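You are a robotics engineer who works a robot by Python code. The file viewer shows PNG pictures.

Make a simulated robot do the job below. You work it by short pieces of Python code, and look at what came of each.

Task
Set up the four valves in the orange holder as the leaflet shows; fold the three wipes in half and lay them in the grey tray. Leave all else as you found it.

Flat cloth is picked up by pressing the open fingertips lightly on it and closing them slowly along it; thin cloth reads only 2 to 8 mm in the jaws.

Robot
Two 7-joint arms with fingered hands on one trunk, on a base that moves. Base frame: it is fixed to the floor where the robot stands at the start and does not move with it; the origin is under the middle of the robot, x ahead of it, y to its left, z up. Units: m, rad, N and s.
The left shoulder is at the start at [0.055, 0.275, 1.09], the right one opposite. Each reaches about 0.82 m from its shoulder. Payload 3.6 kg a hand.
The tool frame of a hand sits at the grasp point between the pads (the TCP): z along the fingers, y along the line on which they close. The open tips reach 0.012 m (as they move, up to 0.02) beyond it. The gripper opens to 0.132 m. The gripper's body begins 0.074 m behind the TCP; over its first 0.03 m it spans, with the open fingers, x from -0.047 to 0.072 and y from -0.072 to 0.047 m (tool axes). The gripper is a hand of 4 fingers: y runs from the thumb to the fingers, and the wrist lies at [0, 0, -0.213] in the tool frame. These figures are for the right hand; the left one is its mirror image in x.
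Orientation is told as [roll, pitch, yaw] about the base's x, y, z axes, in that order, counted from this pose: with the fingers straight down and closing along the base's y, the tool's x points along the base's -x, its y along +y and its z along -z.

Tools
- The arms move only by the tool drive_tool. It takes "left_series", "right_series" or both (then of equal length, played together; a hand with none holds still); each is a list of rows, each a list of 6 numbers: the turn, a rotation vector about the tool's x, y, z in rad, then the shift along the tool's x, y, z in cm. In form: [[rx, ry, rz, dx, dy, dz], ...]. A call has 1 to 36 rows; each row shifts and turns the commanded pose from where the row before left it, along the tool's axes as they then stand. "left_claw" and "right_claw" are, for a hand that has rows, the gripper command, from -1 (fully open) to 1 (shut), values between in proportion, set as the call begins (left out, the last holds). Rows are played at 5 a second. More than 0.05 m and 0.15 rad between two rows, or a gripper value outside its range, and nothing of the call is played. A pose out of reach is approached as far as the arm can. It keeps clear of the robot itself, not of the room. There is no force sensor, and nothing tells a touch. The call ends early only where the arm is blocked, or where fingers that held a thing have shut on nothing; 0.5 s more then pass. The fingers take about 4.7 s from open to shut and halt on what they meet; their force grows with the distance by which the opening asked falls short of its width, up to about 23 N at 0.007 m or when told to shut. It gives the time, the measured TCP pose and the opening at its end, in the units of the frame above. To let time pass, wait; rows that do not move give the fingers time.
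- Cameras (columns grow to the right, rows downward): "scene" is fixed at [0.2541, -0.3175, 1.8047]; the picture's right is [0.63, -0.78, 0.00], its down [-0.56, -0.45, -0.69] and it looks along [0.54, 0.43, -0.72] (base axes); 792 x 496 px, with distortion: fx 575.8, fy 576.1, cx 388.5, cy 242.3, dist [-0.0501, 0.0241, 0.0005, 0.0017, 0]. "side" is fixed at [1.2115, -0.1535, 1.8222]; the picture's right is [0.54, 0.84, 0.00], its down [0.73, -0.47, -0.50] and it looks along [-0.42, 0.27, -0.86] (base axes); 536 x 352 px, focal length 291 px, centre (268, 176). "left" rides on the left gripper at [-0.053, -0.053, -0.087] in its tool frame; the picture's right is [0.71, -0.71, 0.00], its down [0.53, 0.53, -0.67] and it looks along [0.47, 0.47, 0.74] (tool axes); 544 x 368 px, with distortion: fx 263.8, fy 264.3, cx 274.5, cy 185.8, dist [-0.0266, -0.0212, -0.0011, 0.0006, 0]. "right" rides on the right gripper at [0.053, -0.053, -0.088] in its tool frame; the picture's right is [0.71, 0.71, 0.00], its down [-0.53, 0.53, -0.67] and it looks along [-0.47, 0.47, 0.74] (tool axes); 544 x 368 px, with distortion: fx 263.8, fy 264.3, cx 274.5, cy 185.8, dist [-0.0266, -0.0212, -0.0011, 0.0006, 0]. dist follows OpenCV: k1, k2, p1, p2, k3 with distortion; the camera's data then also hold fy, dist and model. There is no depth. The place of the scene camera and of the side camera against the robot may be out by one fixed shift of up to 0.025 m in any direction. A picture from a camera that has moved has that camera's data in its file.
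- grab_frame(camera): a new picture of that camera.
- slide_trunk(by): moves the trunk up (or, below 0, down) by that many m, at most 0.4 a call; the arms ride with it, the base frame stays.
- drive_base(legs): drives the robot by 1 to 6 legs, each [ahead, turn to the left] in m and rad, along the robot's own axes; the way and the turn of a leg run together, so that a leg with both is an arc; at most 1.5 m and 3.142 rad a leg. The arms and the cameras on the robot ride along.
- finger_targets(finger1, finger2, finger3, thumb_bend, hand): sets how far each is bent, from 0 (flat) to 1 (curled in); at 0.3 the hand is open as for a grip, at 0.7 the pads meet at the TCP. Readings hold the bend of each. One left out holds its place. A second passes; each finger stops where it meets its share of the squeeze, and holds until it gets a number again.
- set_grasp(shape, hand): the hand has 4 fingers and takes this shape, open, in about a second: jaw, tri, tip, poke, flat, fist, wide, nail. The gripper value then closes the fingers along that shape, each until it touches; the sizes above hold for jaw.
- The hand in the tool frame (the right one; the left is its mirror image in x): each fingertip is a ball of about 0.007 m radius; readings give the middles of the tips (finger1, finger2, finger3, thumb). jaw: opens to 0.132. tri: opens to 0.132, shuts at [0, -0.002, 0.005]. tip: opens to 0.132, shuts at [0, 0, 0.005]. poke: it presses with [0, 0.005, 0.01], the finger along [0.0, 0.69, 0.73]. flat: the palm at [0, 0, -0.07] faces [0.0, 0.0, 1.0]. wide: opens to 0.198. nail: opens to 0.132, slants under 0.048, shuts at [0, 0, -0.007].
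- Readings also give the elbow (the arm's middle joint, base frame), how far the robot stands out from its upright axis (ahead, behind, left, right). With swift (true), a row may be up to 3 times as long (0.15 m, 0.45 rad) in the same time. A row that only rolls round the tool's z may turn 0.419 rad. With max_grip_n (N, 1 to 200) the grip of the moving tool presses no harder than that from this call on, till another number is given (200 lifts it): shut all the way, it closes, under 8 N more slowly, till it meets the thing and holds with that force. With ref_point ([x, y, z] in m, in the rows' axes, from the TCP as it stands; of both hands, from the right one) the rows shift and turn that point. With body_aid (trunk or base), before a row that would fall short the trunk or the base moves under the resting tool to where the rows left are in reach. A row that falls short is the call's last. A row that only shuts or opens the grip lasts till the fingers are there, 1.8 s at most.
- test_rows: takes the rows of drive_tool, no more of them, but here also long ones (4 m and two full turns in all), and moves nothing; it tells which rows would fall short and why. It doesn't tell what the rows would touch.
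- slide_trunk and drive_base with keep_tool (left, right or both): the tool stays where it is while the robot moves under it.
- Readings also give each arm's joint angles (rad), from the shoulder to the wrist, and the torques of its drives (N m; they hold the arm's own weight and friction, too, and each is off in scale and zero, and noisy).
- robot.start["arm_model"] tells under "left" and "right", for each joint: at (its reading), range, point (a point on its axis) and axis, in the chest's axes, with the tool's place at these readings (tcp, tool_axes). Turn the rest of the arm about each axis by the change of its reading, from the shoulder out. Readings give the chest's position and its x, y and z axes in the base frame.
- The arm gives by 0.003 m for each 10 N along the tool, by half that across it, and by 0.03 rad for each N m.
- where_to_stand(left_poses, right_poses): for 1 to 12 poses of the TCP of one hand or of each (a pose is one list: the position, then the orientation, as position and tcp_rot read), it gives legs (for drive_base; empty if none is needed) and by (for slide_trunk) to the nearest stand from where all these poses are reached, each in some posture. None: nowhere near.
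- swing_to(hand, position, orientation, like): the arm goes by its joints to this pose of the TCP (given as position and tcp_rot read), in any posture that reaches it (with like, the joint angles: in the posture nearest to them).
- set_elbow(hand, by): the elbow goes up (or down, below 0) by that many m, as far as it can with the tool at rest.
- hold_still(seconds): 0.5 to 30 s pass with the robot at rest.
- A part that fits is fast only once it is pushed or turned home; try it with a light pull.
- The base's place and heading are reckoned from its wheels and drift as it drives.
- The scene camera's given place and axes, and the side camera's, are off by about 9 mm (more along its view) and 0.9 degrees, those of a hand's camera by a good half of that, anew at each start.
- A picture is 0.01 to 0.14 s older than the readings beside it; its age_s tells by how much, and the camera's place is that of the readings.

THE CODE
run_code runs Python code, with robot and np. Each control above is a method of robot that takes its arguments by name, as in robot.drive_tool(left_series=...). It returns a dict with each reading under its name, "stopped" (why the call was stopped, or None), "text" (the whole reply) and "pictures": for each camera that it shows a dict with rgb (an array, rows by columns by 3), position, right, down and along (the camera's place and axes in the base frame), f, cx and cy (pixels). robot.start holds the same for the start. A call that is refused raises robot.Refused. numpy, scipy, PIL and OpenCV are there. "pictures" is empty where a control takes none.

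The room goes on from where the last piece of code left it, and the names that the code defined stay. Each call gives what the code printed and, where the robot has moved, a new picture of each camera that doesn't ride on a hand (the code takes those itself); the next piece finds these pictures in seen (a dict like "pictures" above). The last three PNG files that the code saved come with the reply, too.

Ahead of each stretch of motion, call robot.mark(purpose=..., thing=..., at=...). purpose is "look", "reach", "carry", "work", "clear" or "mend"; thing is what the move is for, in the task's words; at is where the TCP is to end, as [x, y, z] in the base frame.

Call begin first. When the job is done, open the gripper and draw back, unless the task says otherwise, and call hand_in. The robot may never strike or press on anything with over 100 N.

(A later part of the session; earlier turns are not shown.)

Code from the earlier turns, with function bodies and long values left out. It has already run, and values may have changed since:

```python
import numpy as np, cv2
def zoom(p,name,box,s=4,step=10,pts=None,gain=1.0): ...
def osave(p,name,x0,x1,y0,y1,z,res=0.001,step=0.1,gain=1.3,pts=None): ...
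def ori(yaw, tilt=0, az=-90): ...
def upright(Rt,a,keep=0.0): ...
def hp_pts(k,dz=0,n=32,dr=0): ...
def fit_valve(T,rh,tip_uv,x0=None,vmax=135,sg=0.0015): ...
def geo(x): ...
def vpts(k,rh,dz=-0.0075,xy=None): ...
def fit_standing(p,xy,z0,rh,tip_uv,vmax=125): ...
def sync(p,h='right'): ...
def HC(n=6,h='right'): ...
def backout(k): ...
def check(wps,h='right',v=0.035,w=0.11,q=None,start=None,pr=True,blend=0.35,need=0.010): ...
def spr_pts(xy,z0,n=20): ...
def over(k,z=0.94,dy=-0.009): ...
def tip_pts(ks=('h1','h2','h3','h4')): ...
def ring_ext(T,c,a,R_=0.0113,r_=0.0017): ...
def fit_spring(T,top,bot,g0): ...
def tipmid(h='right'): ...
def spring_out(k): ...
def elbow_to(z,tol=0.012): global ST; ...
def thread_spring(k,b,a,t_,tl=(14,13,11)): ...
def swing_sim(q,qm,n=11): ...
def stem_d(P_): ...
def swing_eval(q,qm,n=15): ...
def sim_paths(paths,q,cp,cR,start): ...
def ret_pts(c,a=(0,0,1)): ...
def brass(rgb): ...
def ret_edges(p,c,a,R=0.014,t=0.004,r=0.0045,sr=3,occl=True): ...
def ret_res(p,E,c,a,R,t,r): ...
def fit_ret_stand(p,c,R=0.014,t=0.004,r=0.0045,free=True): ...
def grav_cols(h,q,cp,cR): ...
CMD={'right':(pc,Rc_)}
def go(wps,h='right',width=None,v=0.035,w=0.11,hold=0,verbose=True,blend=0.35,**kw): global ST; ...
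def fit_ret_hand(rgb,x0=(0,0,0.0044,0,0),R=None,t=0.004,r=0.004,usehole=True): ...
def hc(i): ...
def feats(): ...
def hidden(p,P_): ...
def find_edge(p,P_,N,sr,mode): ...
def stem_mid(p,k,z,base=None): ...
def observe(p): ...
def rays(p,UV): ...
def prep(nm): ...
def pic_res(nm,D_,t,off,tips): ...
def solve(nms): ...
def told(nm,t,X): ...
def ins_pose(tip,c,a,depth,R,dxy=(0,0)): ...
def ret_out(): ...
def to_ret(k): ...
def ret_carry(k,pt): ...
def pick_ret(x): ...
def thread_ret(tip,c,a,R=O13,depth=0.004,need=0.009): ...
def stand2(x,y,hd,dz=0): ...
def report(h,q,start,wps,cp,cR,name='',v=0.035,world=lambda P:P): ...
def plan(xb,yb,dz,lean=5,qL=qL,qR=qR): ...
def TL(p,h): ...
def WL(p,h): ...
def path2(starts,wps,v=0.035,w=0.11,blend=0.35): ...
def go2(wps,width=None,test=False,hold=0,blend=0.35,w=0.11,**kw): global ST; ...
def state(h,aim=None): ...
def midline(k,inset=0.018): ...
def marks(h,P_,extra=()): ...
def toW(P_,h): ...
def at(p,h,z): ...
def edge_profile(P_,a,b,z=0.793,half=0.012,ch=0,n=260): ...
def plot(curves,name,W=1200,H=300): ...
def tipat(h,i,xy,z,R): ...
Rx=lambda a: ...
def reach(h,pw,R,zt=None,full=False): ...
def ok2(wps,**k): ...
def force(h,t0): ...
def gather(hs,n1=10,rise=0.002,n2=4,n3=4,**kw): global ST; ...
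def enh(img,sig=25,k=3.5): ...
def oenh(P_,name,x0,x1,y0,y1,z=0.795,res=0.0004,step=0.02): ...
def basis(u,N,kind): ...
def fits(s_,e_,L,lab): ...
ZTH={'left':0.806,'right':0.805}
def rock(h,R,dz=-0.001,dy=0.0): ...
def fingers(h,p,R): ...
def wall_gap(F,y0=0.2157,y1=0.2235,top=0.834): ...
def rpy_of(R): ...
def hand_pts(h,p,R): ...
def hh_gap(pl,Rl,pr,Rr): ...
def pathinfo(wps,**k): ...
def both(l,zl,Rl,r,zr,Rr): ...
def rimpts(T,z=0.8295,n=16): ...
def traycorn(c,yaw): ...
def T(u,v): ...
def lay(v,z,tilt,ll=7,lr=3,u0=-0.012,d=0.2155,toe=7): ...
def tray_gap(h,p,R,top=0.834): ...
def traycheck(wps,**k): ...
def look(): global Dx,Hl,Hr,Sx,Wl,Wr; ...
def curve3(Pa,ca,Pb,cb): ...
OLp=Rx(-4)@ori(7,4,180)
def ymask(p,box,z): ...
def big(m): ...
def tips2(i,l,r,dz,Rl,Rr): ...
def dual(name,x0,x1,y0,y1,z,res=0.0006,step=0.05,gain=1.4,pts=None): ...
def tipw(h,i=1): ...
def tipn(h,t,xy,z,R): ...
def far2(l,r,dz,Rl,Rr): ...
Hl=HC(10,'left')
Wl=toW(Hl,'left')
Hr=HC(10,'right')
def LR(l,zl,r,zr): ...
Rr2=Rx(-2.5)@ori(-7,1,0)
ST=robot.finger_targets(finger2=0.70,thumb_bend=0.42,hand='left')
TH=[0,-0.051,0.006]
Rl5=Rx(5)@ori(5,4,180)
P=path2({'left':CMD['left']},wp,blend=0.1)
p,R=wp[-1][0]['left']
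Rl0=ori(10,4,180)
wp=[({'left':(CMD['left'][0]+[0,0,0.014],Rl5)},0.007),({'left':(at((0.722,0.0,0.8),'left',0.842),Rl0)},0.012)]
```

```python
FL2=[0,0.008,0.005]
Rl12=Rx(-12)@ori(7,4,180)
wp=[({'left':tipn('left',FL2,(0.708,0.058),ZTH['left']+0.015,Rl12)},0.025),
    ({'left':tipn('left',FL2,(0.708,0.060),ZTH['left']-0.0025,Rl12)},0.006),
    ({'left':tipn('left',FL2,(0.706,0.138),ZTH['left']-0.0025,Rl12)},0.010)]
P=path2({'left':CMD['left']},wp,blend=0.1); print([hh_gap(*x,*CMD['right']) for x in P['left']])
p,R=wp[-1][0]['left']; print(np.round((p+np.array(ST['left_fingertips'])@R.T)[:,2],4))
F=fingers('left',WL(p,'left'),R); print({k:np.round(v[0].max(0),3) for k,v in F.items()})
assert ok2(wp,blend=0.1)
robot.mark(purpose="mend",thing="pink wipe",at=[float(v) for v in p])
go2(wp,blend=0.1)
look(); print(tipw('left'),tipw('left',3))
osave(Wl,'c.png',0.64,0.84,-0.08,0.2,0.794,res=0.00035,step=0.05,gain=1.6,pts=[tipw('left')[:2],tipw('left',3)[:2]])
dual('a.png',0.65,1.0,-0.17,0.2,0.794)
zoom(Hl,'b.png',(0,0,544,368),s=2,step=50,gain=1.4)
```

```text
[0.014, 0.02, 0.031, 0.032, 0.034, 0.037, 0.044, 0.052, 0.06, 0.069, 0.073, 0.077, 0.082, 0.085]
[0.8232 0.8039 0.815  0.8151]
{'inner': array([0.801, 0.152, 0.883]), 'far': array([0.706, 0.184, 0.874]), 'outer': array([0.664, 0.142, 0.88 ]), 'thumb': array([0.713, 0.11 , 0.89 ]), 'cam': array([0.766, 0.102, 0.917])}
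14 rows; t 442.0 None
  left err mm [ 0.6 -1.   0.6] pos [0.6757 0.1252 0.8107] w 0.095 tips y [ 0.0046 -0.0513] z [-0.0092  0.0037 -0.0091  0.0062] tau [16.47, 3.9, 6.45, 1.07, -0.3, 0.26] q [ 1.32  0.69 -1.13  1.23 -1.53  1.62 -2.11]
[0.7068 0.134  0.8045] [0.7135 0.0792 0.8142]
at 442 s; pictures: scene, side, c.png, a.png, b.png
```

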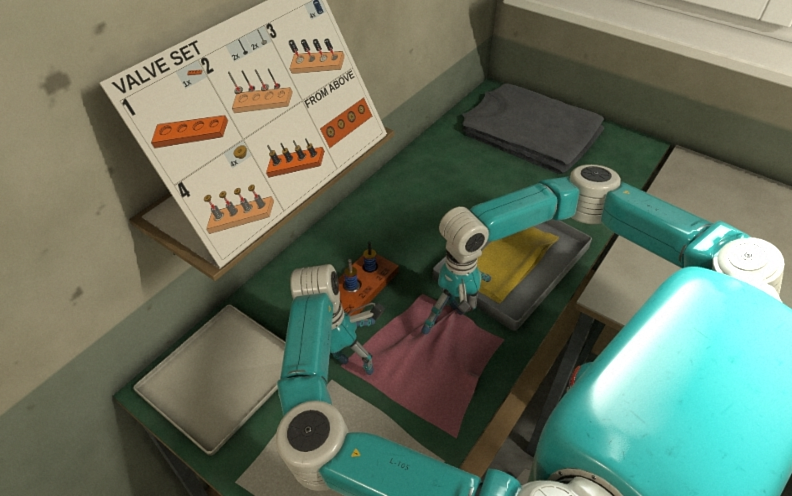

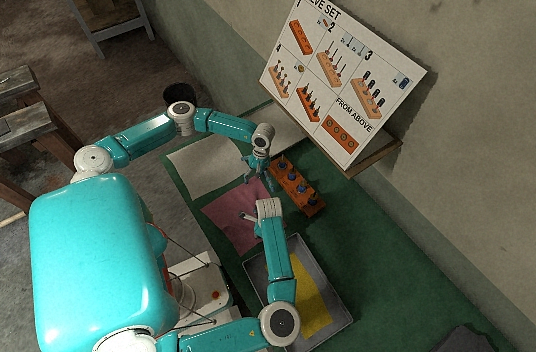

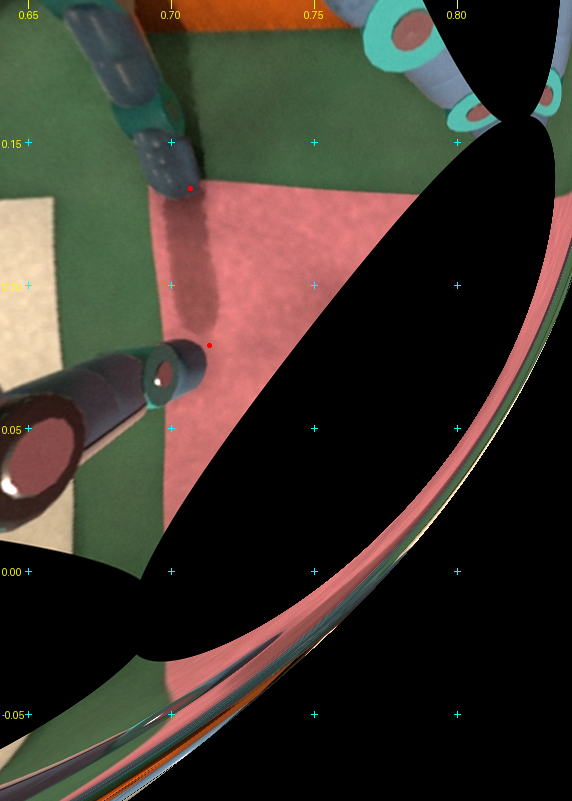

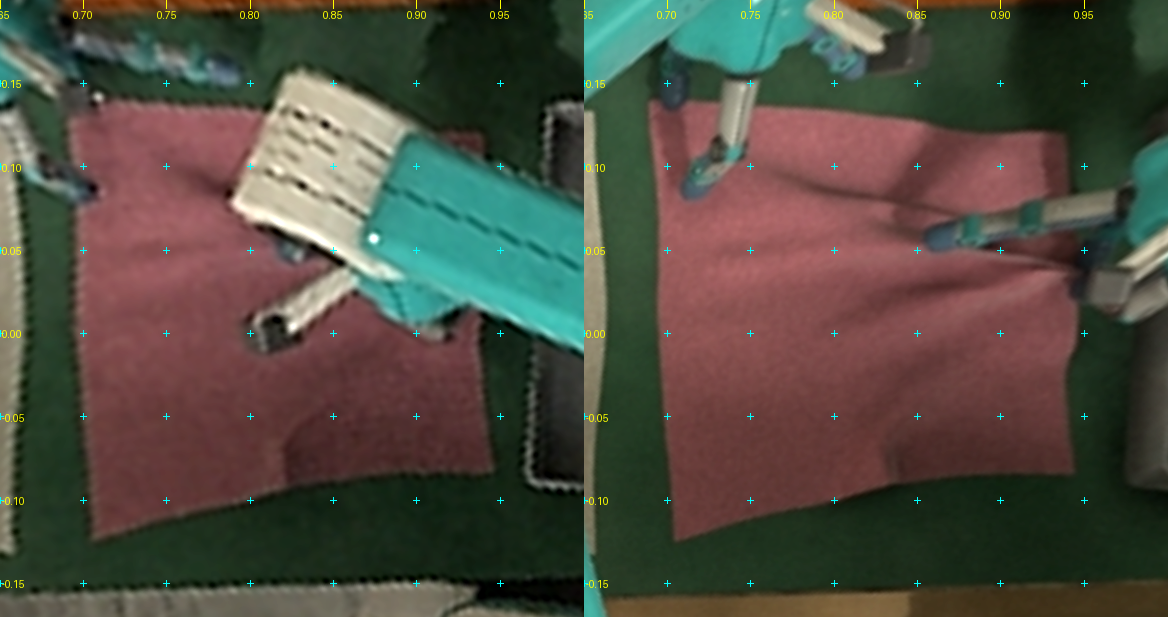

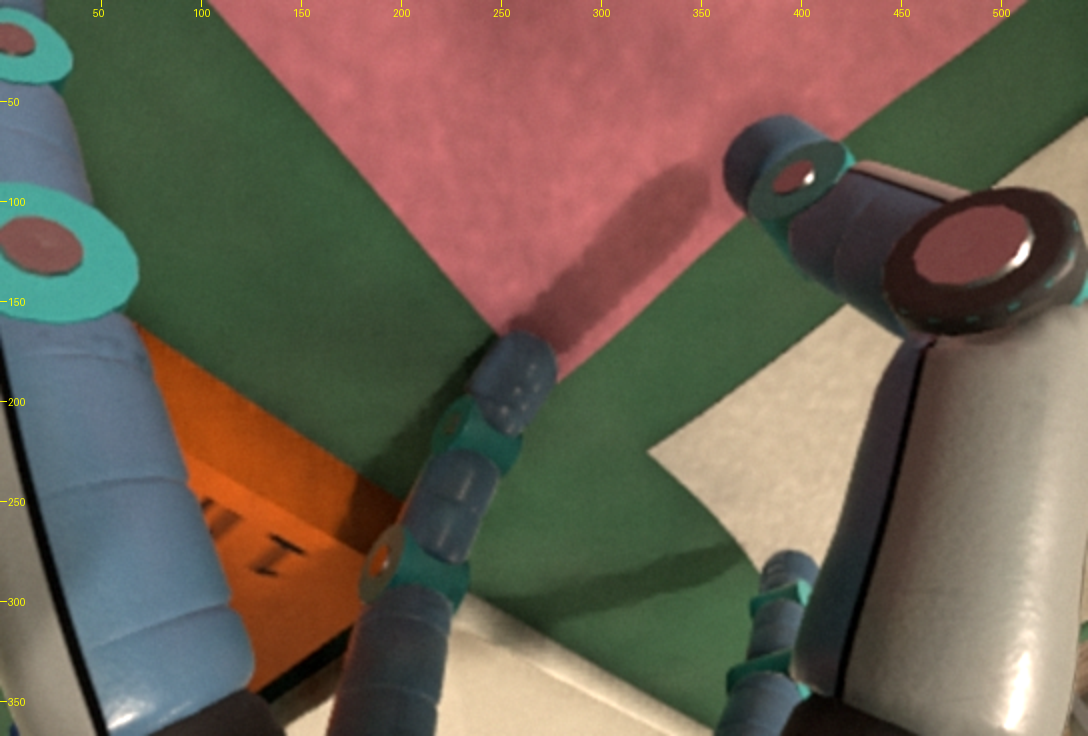

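```python
Rl0=Rx(-0.3)@ori(4,4,180)
TH=[0,-0.0513,0.006]
wp=[({'left':(CMD['left'][0]+[0,-0.001,0.012],Rl12)},0.008),
    ({'left':tipn('left',TH,(0.714,-0.024),ZTH['left']+0.014,Rl0)},0.03),
    ({'left':tipn('left',TH,(0.714,-0.024),ZTH['left']-0.0018,Rl0)},0.006)]
P=path2({'left':CMD['left']},wp,blend=0.12); print([hh_gap(*x,*CMD['right']) for x in P['left']])
assert ok2(wp,blend=0.12)
robot.mark(purpose="work",thing="pink wipe",at=[float(v) for v in wp[-1][0]['left'][0]])
t0l=np.array(ST['left_joint torques'])
go2(wp,blend=0.12); print(tipw('left'),tipw('left',3))
ST=robot.finger_targets(thumb_bend=0.66,hand='left'); state('left')
look(); print(tipw('left'),tipw('left',3))
osave(Wl,'c.png',0.64,0.84,-0.12,0.16,0.794,res=0.00035,step=0.05,gain=1.6,pts=[tipw('left')[:2],tipw('left',3)[:2]])
zoom(Hl,'a.png',(200,110,380,250),s=6,step=10,gain=1.9,pts=marks('left',Hl))
zoom(Hl,'b.png',(0,0,544,368),s=2,step=50,gain=1.4)
```

```text
[0.086, 0.089, 0.073, 0.045, 0.024, 0.019, 0.019, 0.021, 0.021]
9 rows; t 444.0 None
  left err mm [ 0.5 -0.4  1.4] pos [0.6804 0.0217 0.8111] w 0.095 tips y [ 0.0066 -0.0513] z [-0.0092  0.0047 -0.0091  0.0062] tau [12.29, 4.1, 5.67, 1.66, -0.02, 0.43] q [ 1.23  0.9  -1.14  1.94 -1.72  1.51 -1.68]
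[0.7105 0.0333 0.8047] [ 0.7149 -0.0244  0.8039]
  left err mm [ 0.7 -3.   2.3] pos [0.6805 0.0191 0.812 ] w 0.0835 tips y [ 0.0066 -0.0176] z [-0.0092  0.0046 -0.0091  0.0069] tau [11.24, 4.39, 4.93, 0.2, -1.21, 0.19] q [ 1.23  0.89 -1.14  1.94 -1.7   1.51 -1.68]
[0.7109 0.031  0.8057] [0.7128 0.0068 0.8039]
at 445 s; pictures: scene, side, c.png, a.png, b.png
```

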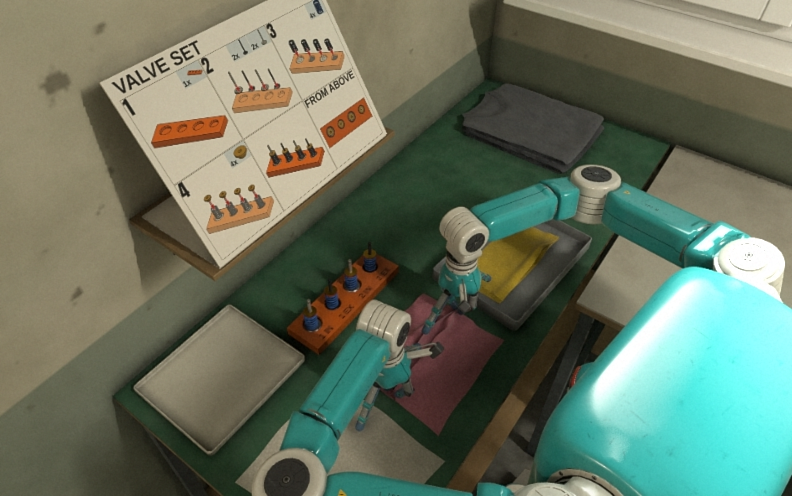

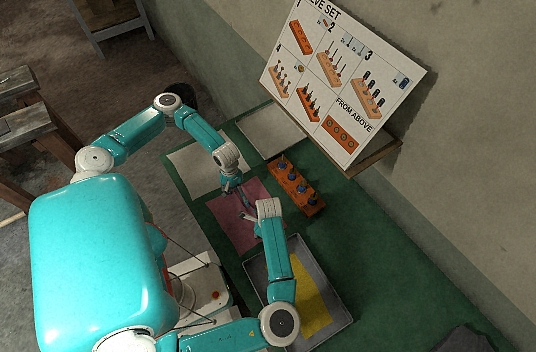

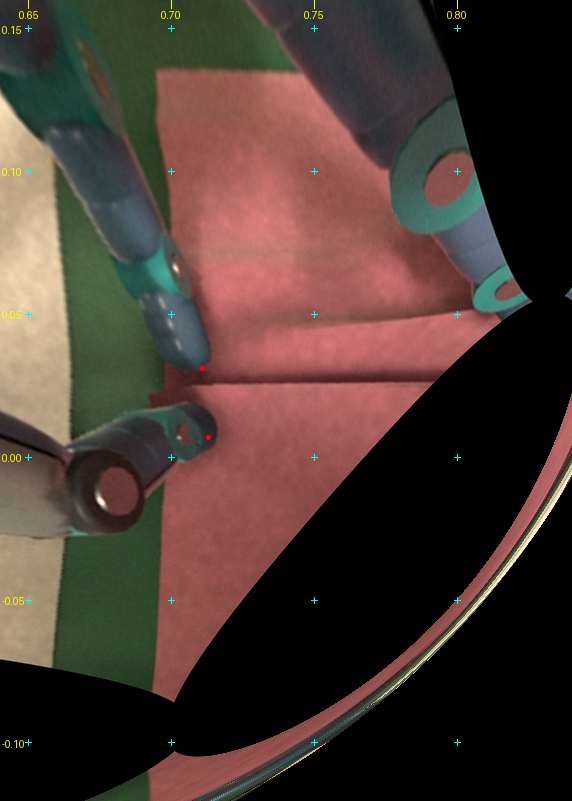

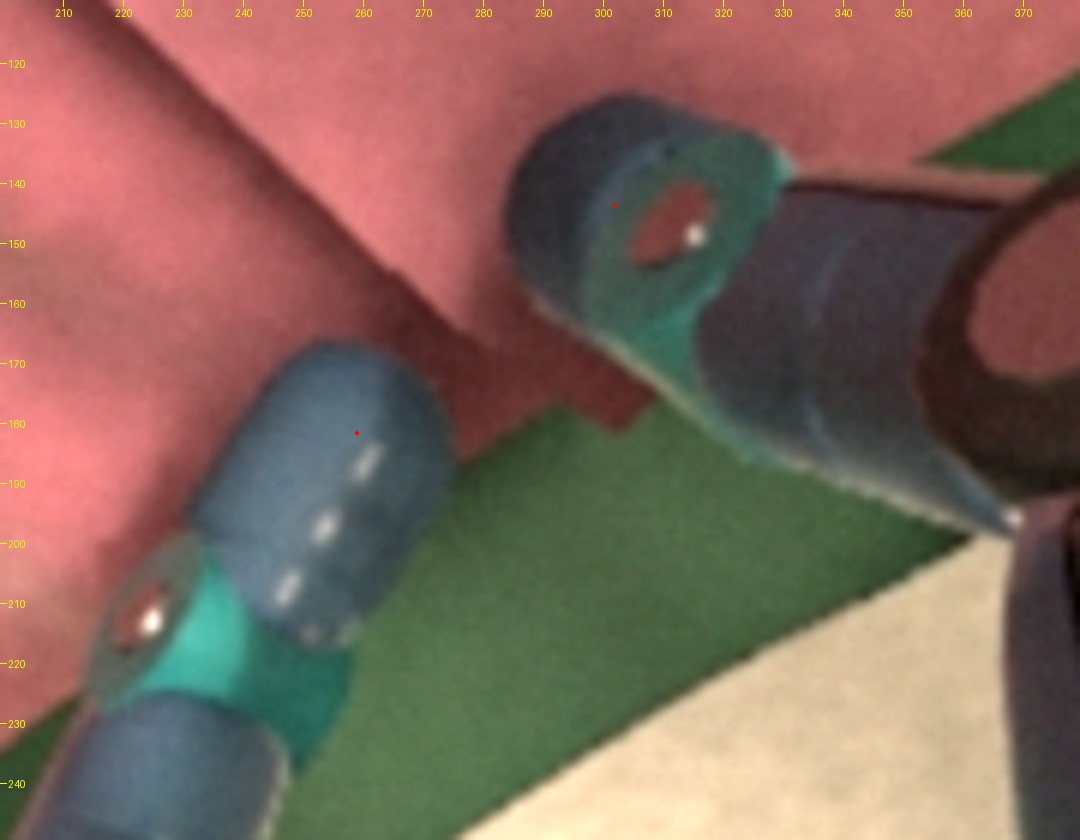

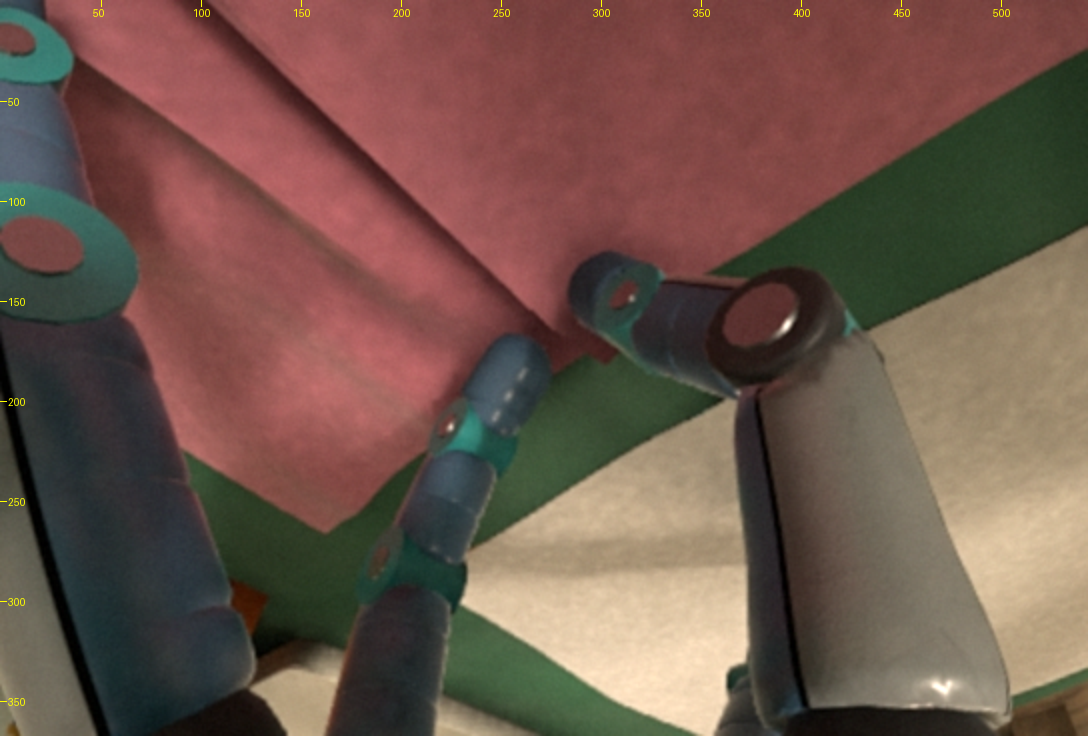

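```python
robot.mark(purpose="mend",thing="pink wipe",at=[float(v) for v in at((0.712,0.0,0.8),'left',0.812)])
ST=robot.finger_targets(finger2=0.68,thumb_bend=0.42,hand='left'); state('left')
look(); print(tipw('left'),tipw('left',3))
osave(Wl,'c.png',0.64,0.84,-0.12,0.16,0.794,res=0.00035,step=0.05,gain=1.6,pts=[tipw('left')[:2],tipw('left',3)[:2]])
dual('a.png',0.65,1.0,-0.17,0.2,0.794)
zoom(Hl,'b.png',(0,0,544,368),s=2,step=50,gain=1.4)
```

```text
left err mm [ 0.2 -0.7  1.1] pos [0.68   0.0214 0.8108] w 0.0943 tips y [ 0.0095 -0.0512] z [-0.0092  0.0052 -0.0091  0.0047] tau [12.0, 3.63, 4.72, 1.75, -0.11, 0.3] q [ 1.23  0.9  -1.14  1.94 -1.72  1.51 -1.68]
[0.7105 0.0365 0.8041] [ 0.7141 -0.0241  0.8053]
at 446 s; pictures: scene, side, c.png, a.png, b.png
```

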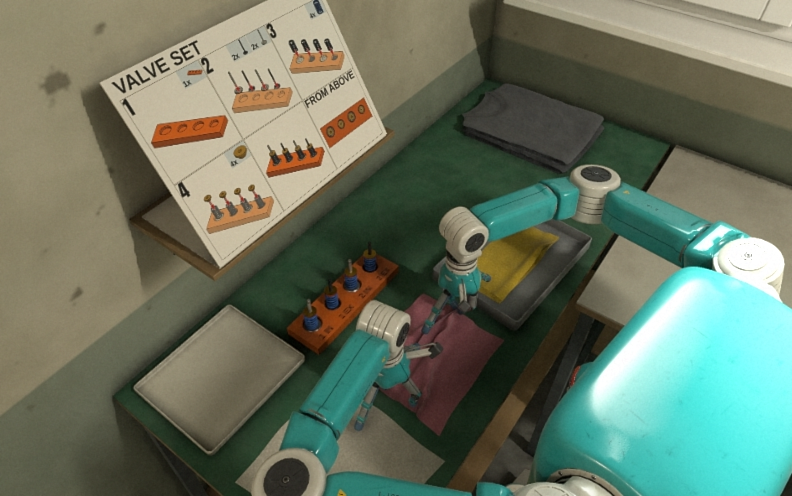

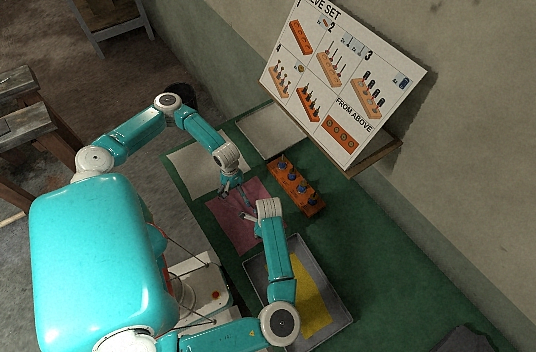

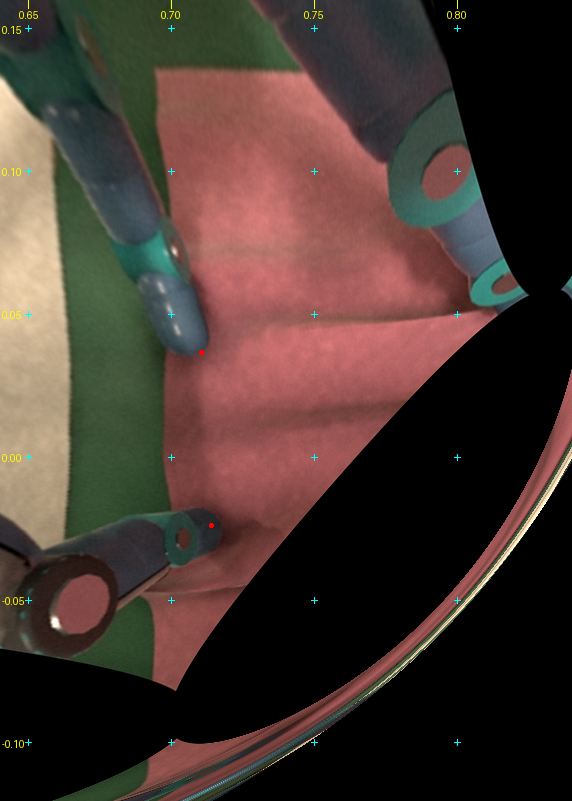

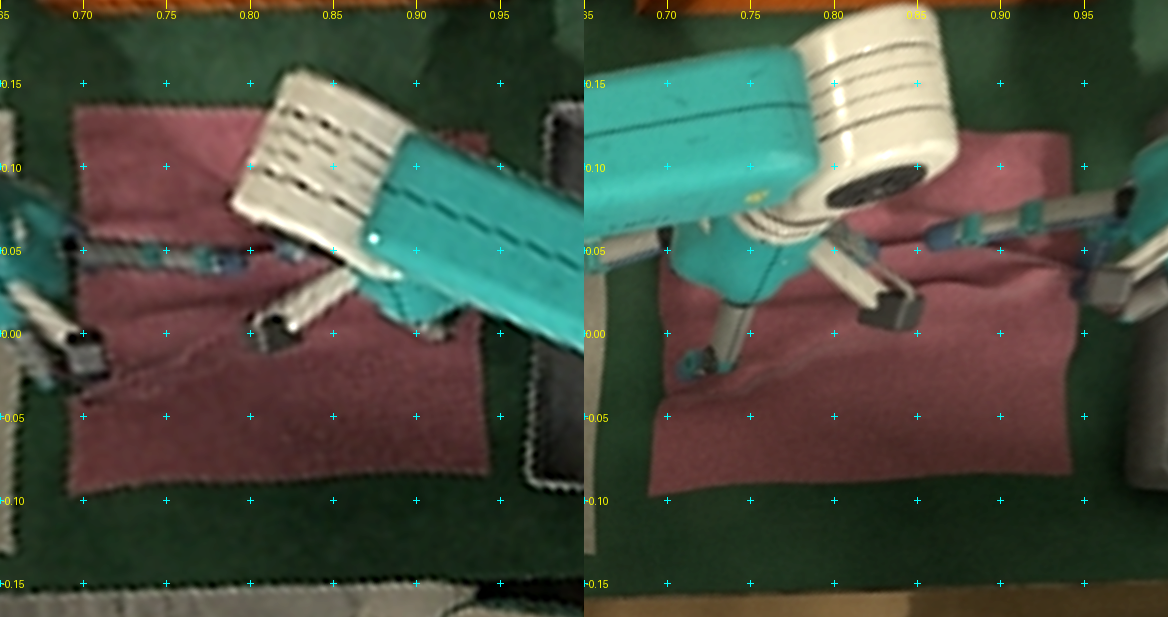

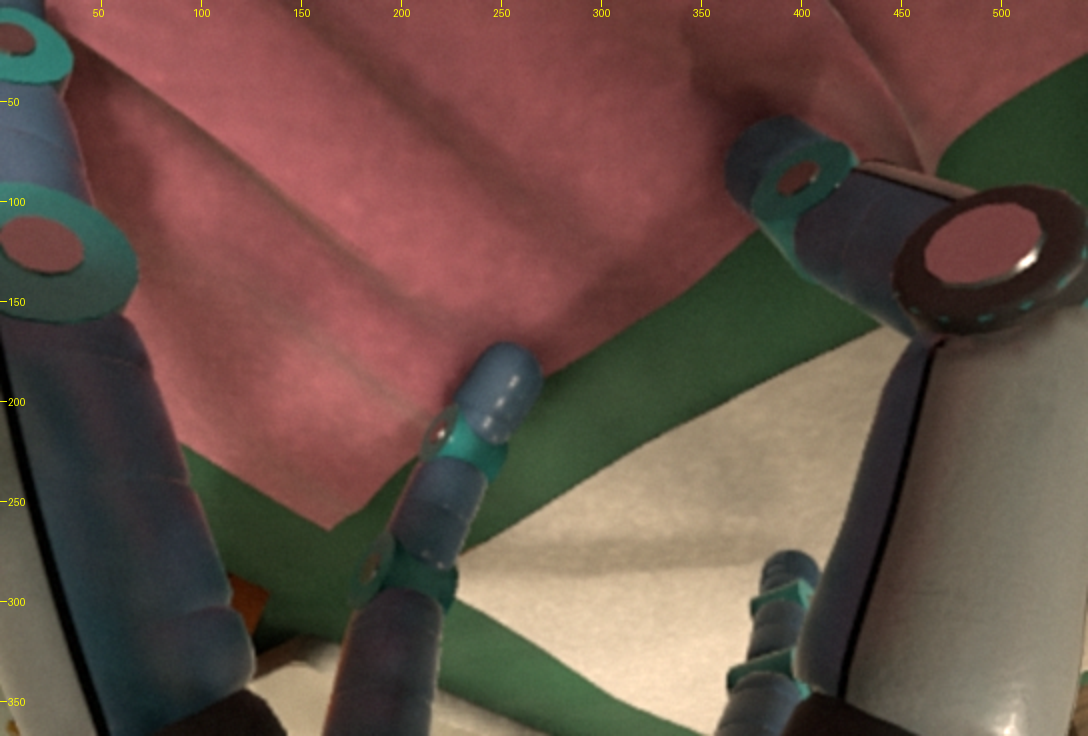

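```python
FL2=[0,0.0105,0.005]
Rl12=Rx(-12)@ori(5,4,180)
wp=[({'left':(CMD['left'][0]+[0,0,0.012],Rl0)},0.008),
    ({'left':tipn('left',FL2,(0.713,0.0555),ZTH['left']+0.009,Rl12)},0.015),
    ({'left':tipn('left',FL2,(0.713,0.0555),ZTH['left']-0.0017,Rl12)},0.006),
    ({'left':tipn('left',FL2,(0.713,0.004),ZTH['left']-0.0015,Rl12)},0.008)]
P=path2({'left':CMD['left']},wp,blend=0.1); print([hh_gap(*x,*CMD['right']) for x in P['left']])
assert ok2(wp,blend=0.1)
robot.mark(purpose="work",thing="pink wipe",at=[float(v) for v in wp[-1][0]['left'][0]])
go2(wp,blend=0.1)
look(); print(tipw('left'),tipw('left',3))
osave(Wl,'c.png',0.64,0.84,-0.12,0.16,0.794,res=0.00035,step=0.05,gain=1.6,pts=[tipw('left')[:2],tipw('left',3)[:2]])
zoom(Hl,'a.png',(200,110,380,250),s=6,step=10,gain=1.9,pts=marks('left',Hl))
zoom(Hl,'b.png',(0,0,544,368),s=2,step=50,gain=1.4)
```

```text
[0.02, 0.019, 0.018, 0.022, 0.023, 0.024, 0.02, 0.019, 0.018, 0.02, 0.022, 0.026, 0.029]
13 rows; t 449.4 None
  left err mm [0.8 0.3 1.2] pos [ 0.684  -0.0099  0.8128] w 0.095 tips y [ 0.01   -0.0518] z [-0.0092  0.0044 -0.0091  0.0056] tau [11.21, 3.88, 4.52, 1.45, 0.21, 0.52] q [ 1.22  0.87 -1.13  1.9  -1.54  1.56 -1.68]
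[0.7145 0.004  0.8048] [ 0.7192 -0.0565  0.8167]
at 452 s; pictures: scene, side, c.png, a.png, b.png
```

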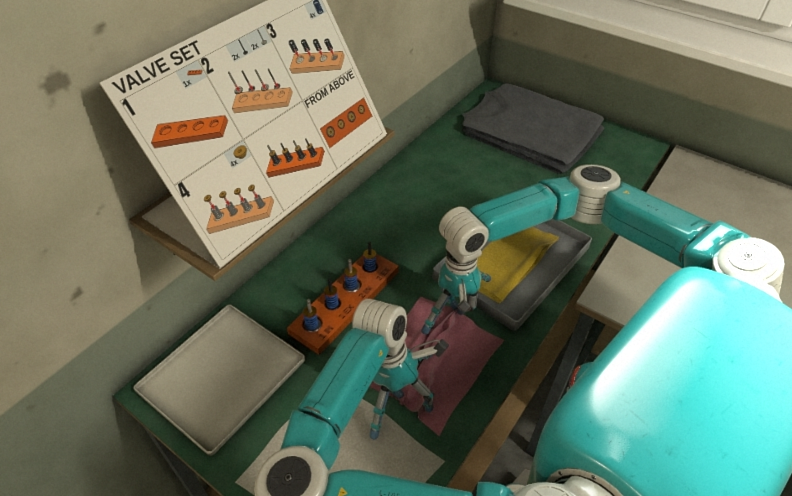

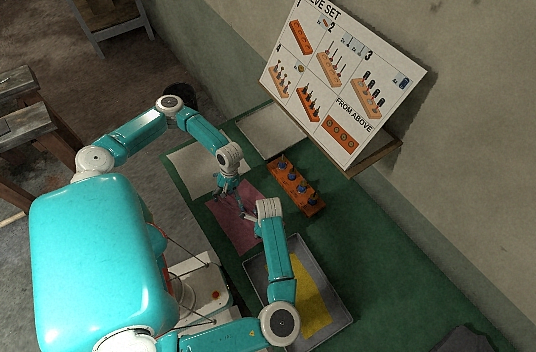

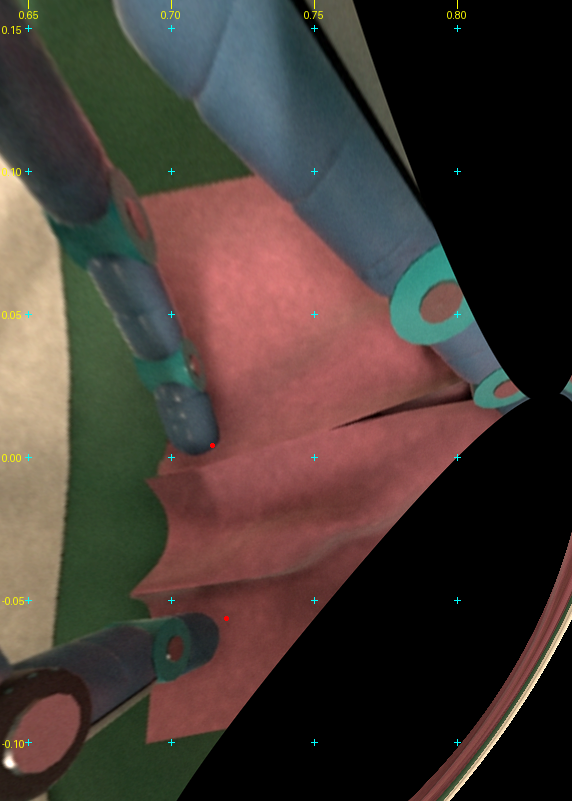

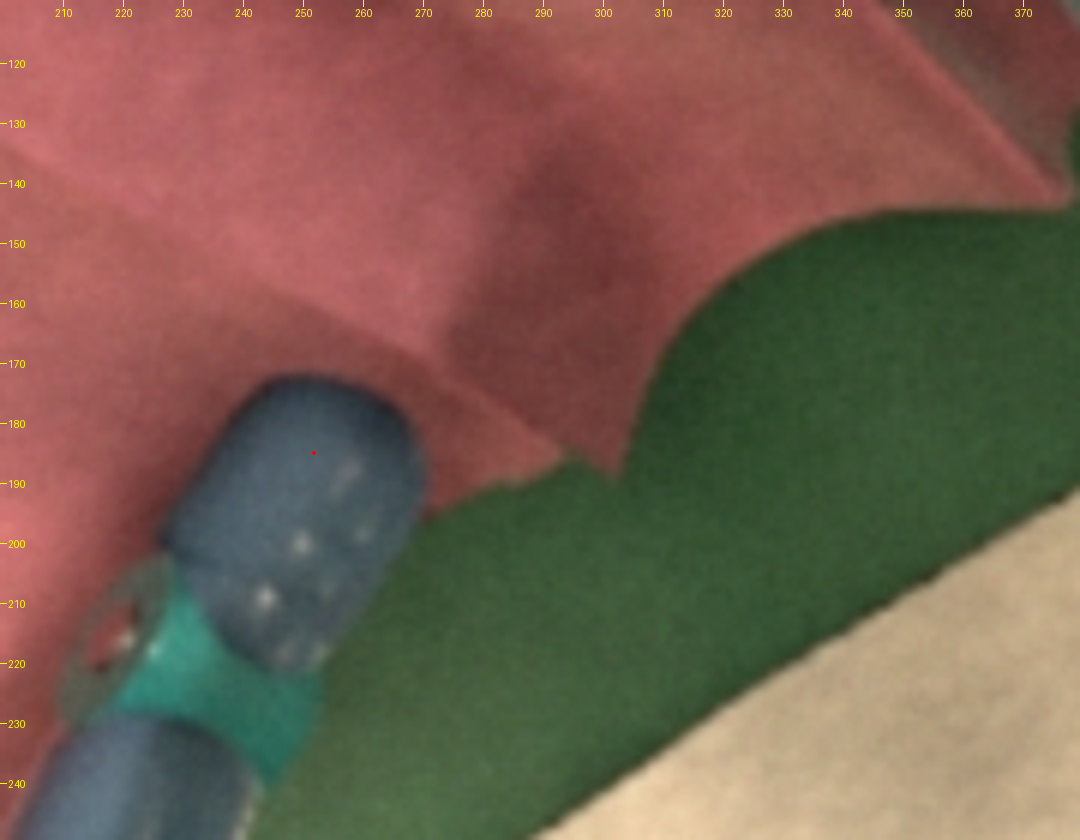

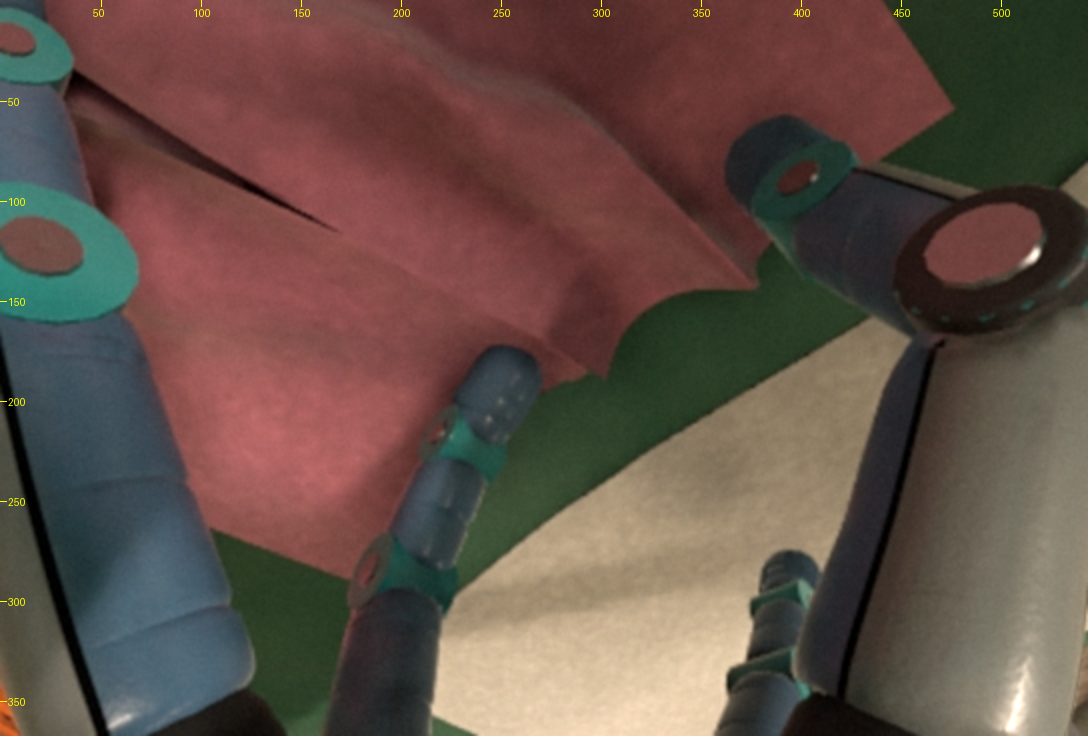

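```python
wp=[({'left':(CMD['left'][0]+[0,0.001,0.014],Rl12)},0.007)]
assert ok2(wp,blend=0.12); go2(wp,blend=0.12)
ST=robot.finger_targets(finger2=0.635,thumb_bend=0.635,hand='left'); print(ST['left_fingertips'])
Hl=HC(6,'left'); Wl=toW(Hl,'left'); print(tipw('left'),tipw('left',3))
osave(Wl,'c.png',0.66,0.80,-0.11,0.1,0.794,res=0.00025,step=0.05,gain=1.7,pts=[tipw('left')[:2],tipw('left',3)[:2]])
zoom(Hl,'b.png',(180,80,420,250),s=4.5,step=10,gain=1.8,pts=marks('left',Hl))
```

```text
3 rows; t 456.1 None
  left err mm [ 0.3 -0.6  0.1] pos [ 0.6835 -0.0099  0.8257] w 0.095 tips y [ 0.01   -0.0518] z [-0.0092  0.0044 -0.0091  0.0056] tau [13.09, 4.4, 6.31, 0.65, -0.13, 0.25] q [ 1.23  0.87 -1.11  1.9  -1.51  1.58 -1.68]
[[-0.096, -0.0003, -0.0092], [-0.0002, 0.0179, 0.0051], [0.0949, -0.0003, -0.0091], [0.0, -0.0188, 0.005]]
[0.7129 0.0116 0.815 ] [ 0.7156 -0.0241  0.8229]
at 457 s; pictures: scene, side, c.png, b.png
```

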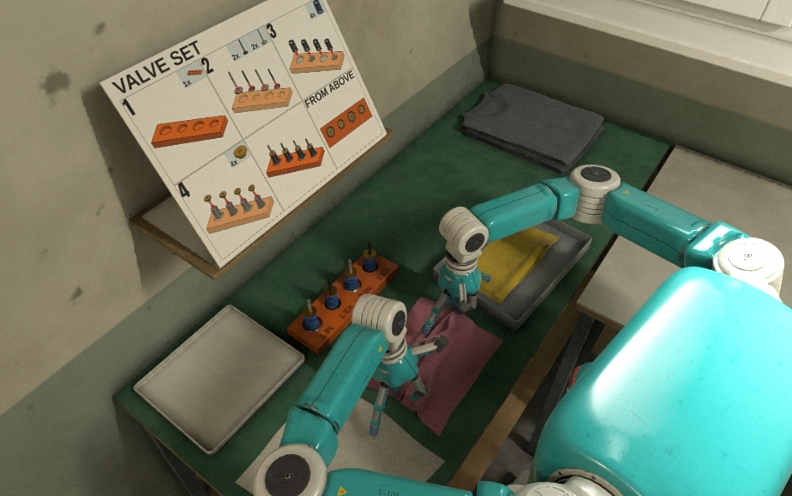

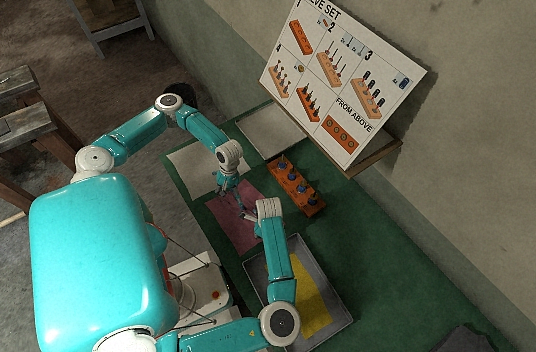

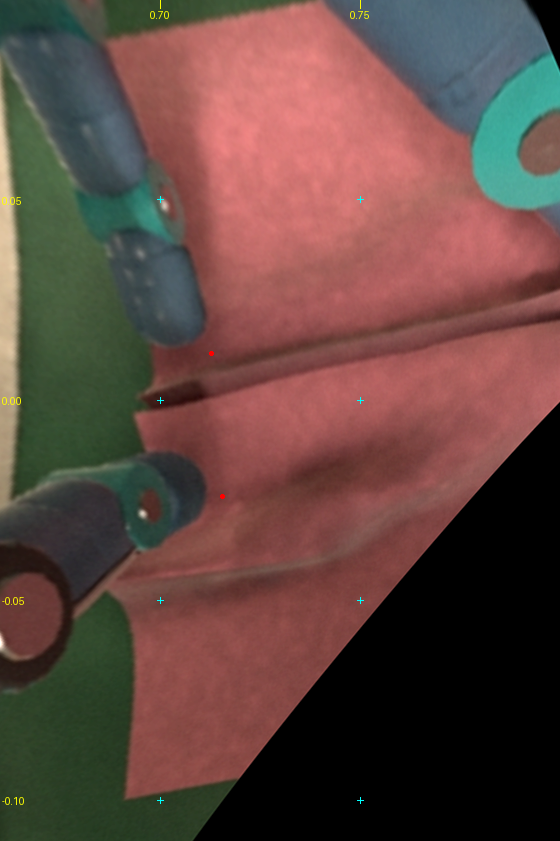

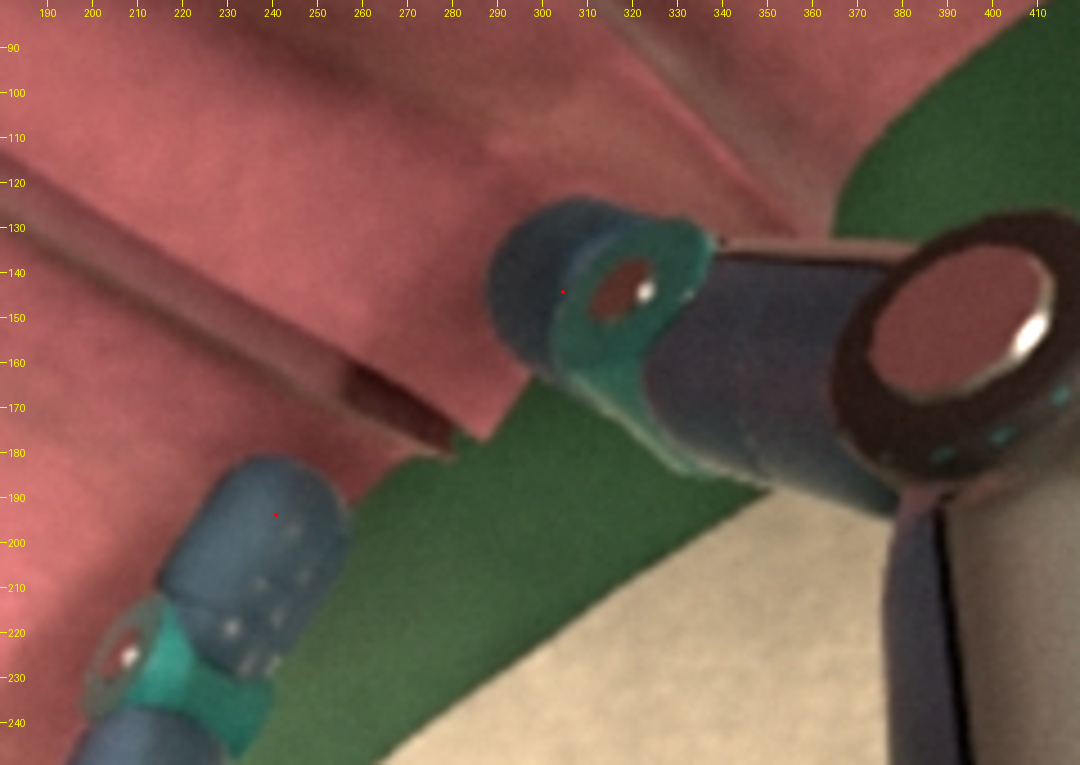

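```python
Rl1=Rx(-1)@ori(11,4,180)
wp=[({'left':(at((0.7115,-0.0055,0.8),'left',0.8235),Rl1)},0.01),({'left':(at((0.7115,-0.0055,0.8),'left',0.8112),Rl1)},0.005)]
assert ok2(wp,blend=0.12); robot.mark(purpose="work",thing="pink wipe",at=[float(v) for v in wp[-1][0]['left'][0]])
go2(wp,blend=0.12); print(tipw('left'),tipw('left',3))
Hl0=HC(4,'left')
ST=robot.finger_targets(finger2=0.74,thumb_bend=0.74,hand='left'); state('left'); print(tipw('left'),tipw('left',3))
look()
zoom(Hl0,'a.png',(200,110,380,250),s=4,step=10,gain=1.9)
zoom(Hl,'c.png',(200,110,380,250),s=6,step=10,gain=1.9,pts=marks('left',Hl))
zoom(Hl,'b.png',(0,0,544,368),s=2,step=50,gain=1.4)
```

```text
6 rows; t 458.5 None
  left err mm [ 0.2 -0.6  0.4] pos [ 0.6814 -0.0112  0.8116] w 0.0835 tips y [ 0.0179 -0.0173] z [-0.0092  0.0051 -0.0091  0.0048] tau [11.44, 3.1, 6.19, 0.96, -0.46, 0.16] q [ 1.21  0.91 -1.14  2.06 -1.72  1.51 -1.46]
[0.709  0.0114 0.8043] [ 0.7151 -0.0232  0.8057]
  left err mm [-0.3 -0.9  0.3] pos [ 0.6809 -0.0115  0.8115] w 0.0817 tips y [ 0.0099 -0.0047] z [-0.0092  0.0047 -0.0091  0.0037] tau [11.73, 3.86, 5.81, 0.9, -0.08, 0.14] q [ 1.21  0.91 -1.14  2.06 -1.72  1.51 -1.46]
[0.7097 0.0032 0.8049] [ 0.7122 -0.0111  0.8064]
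at 460 s; pictures: scene, side, a.png, c.png, b.png
```

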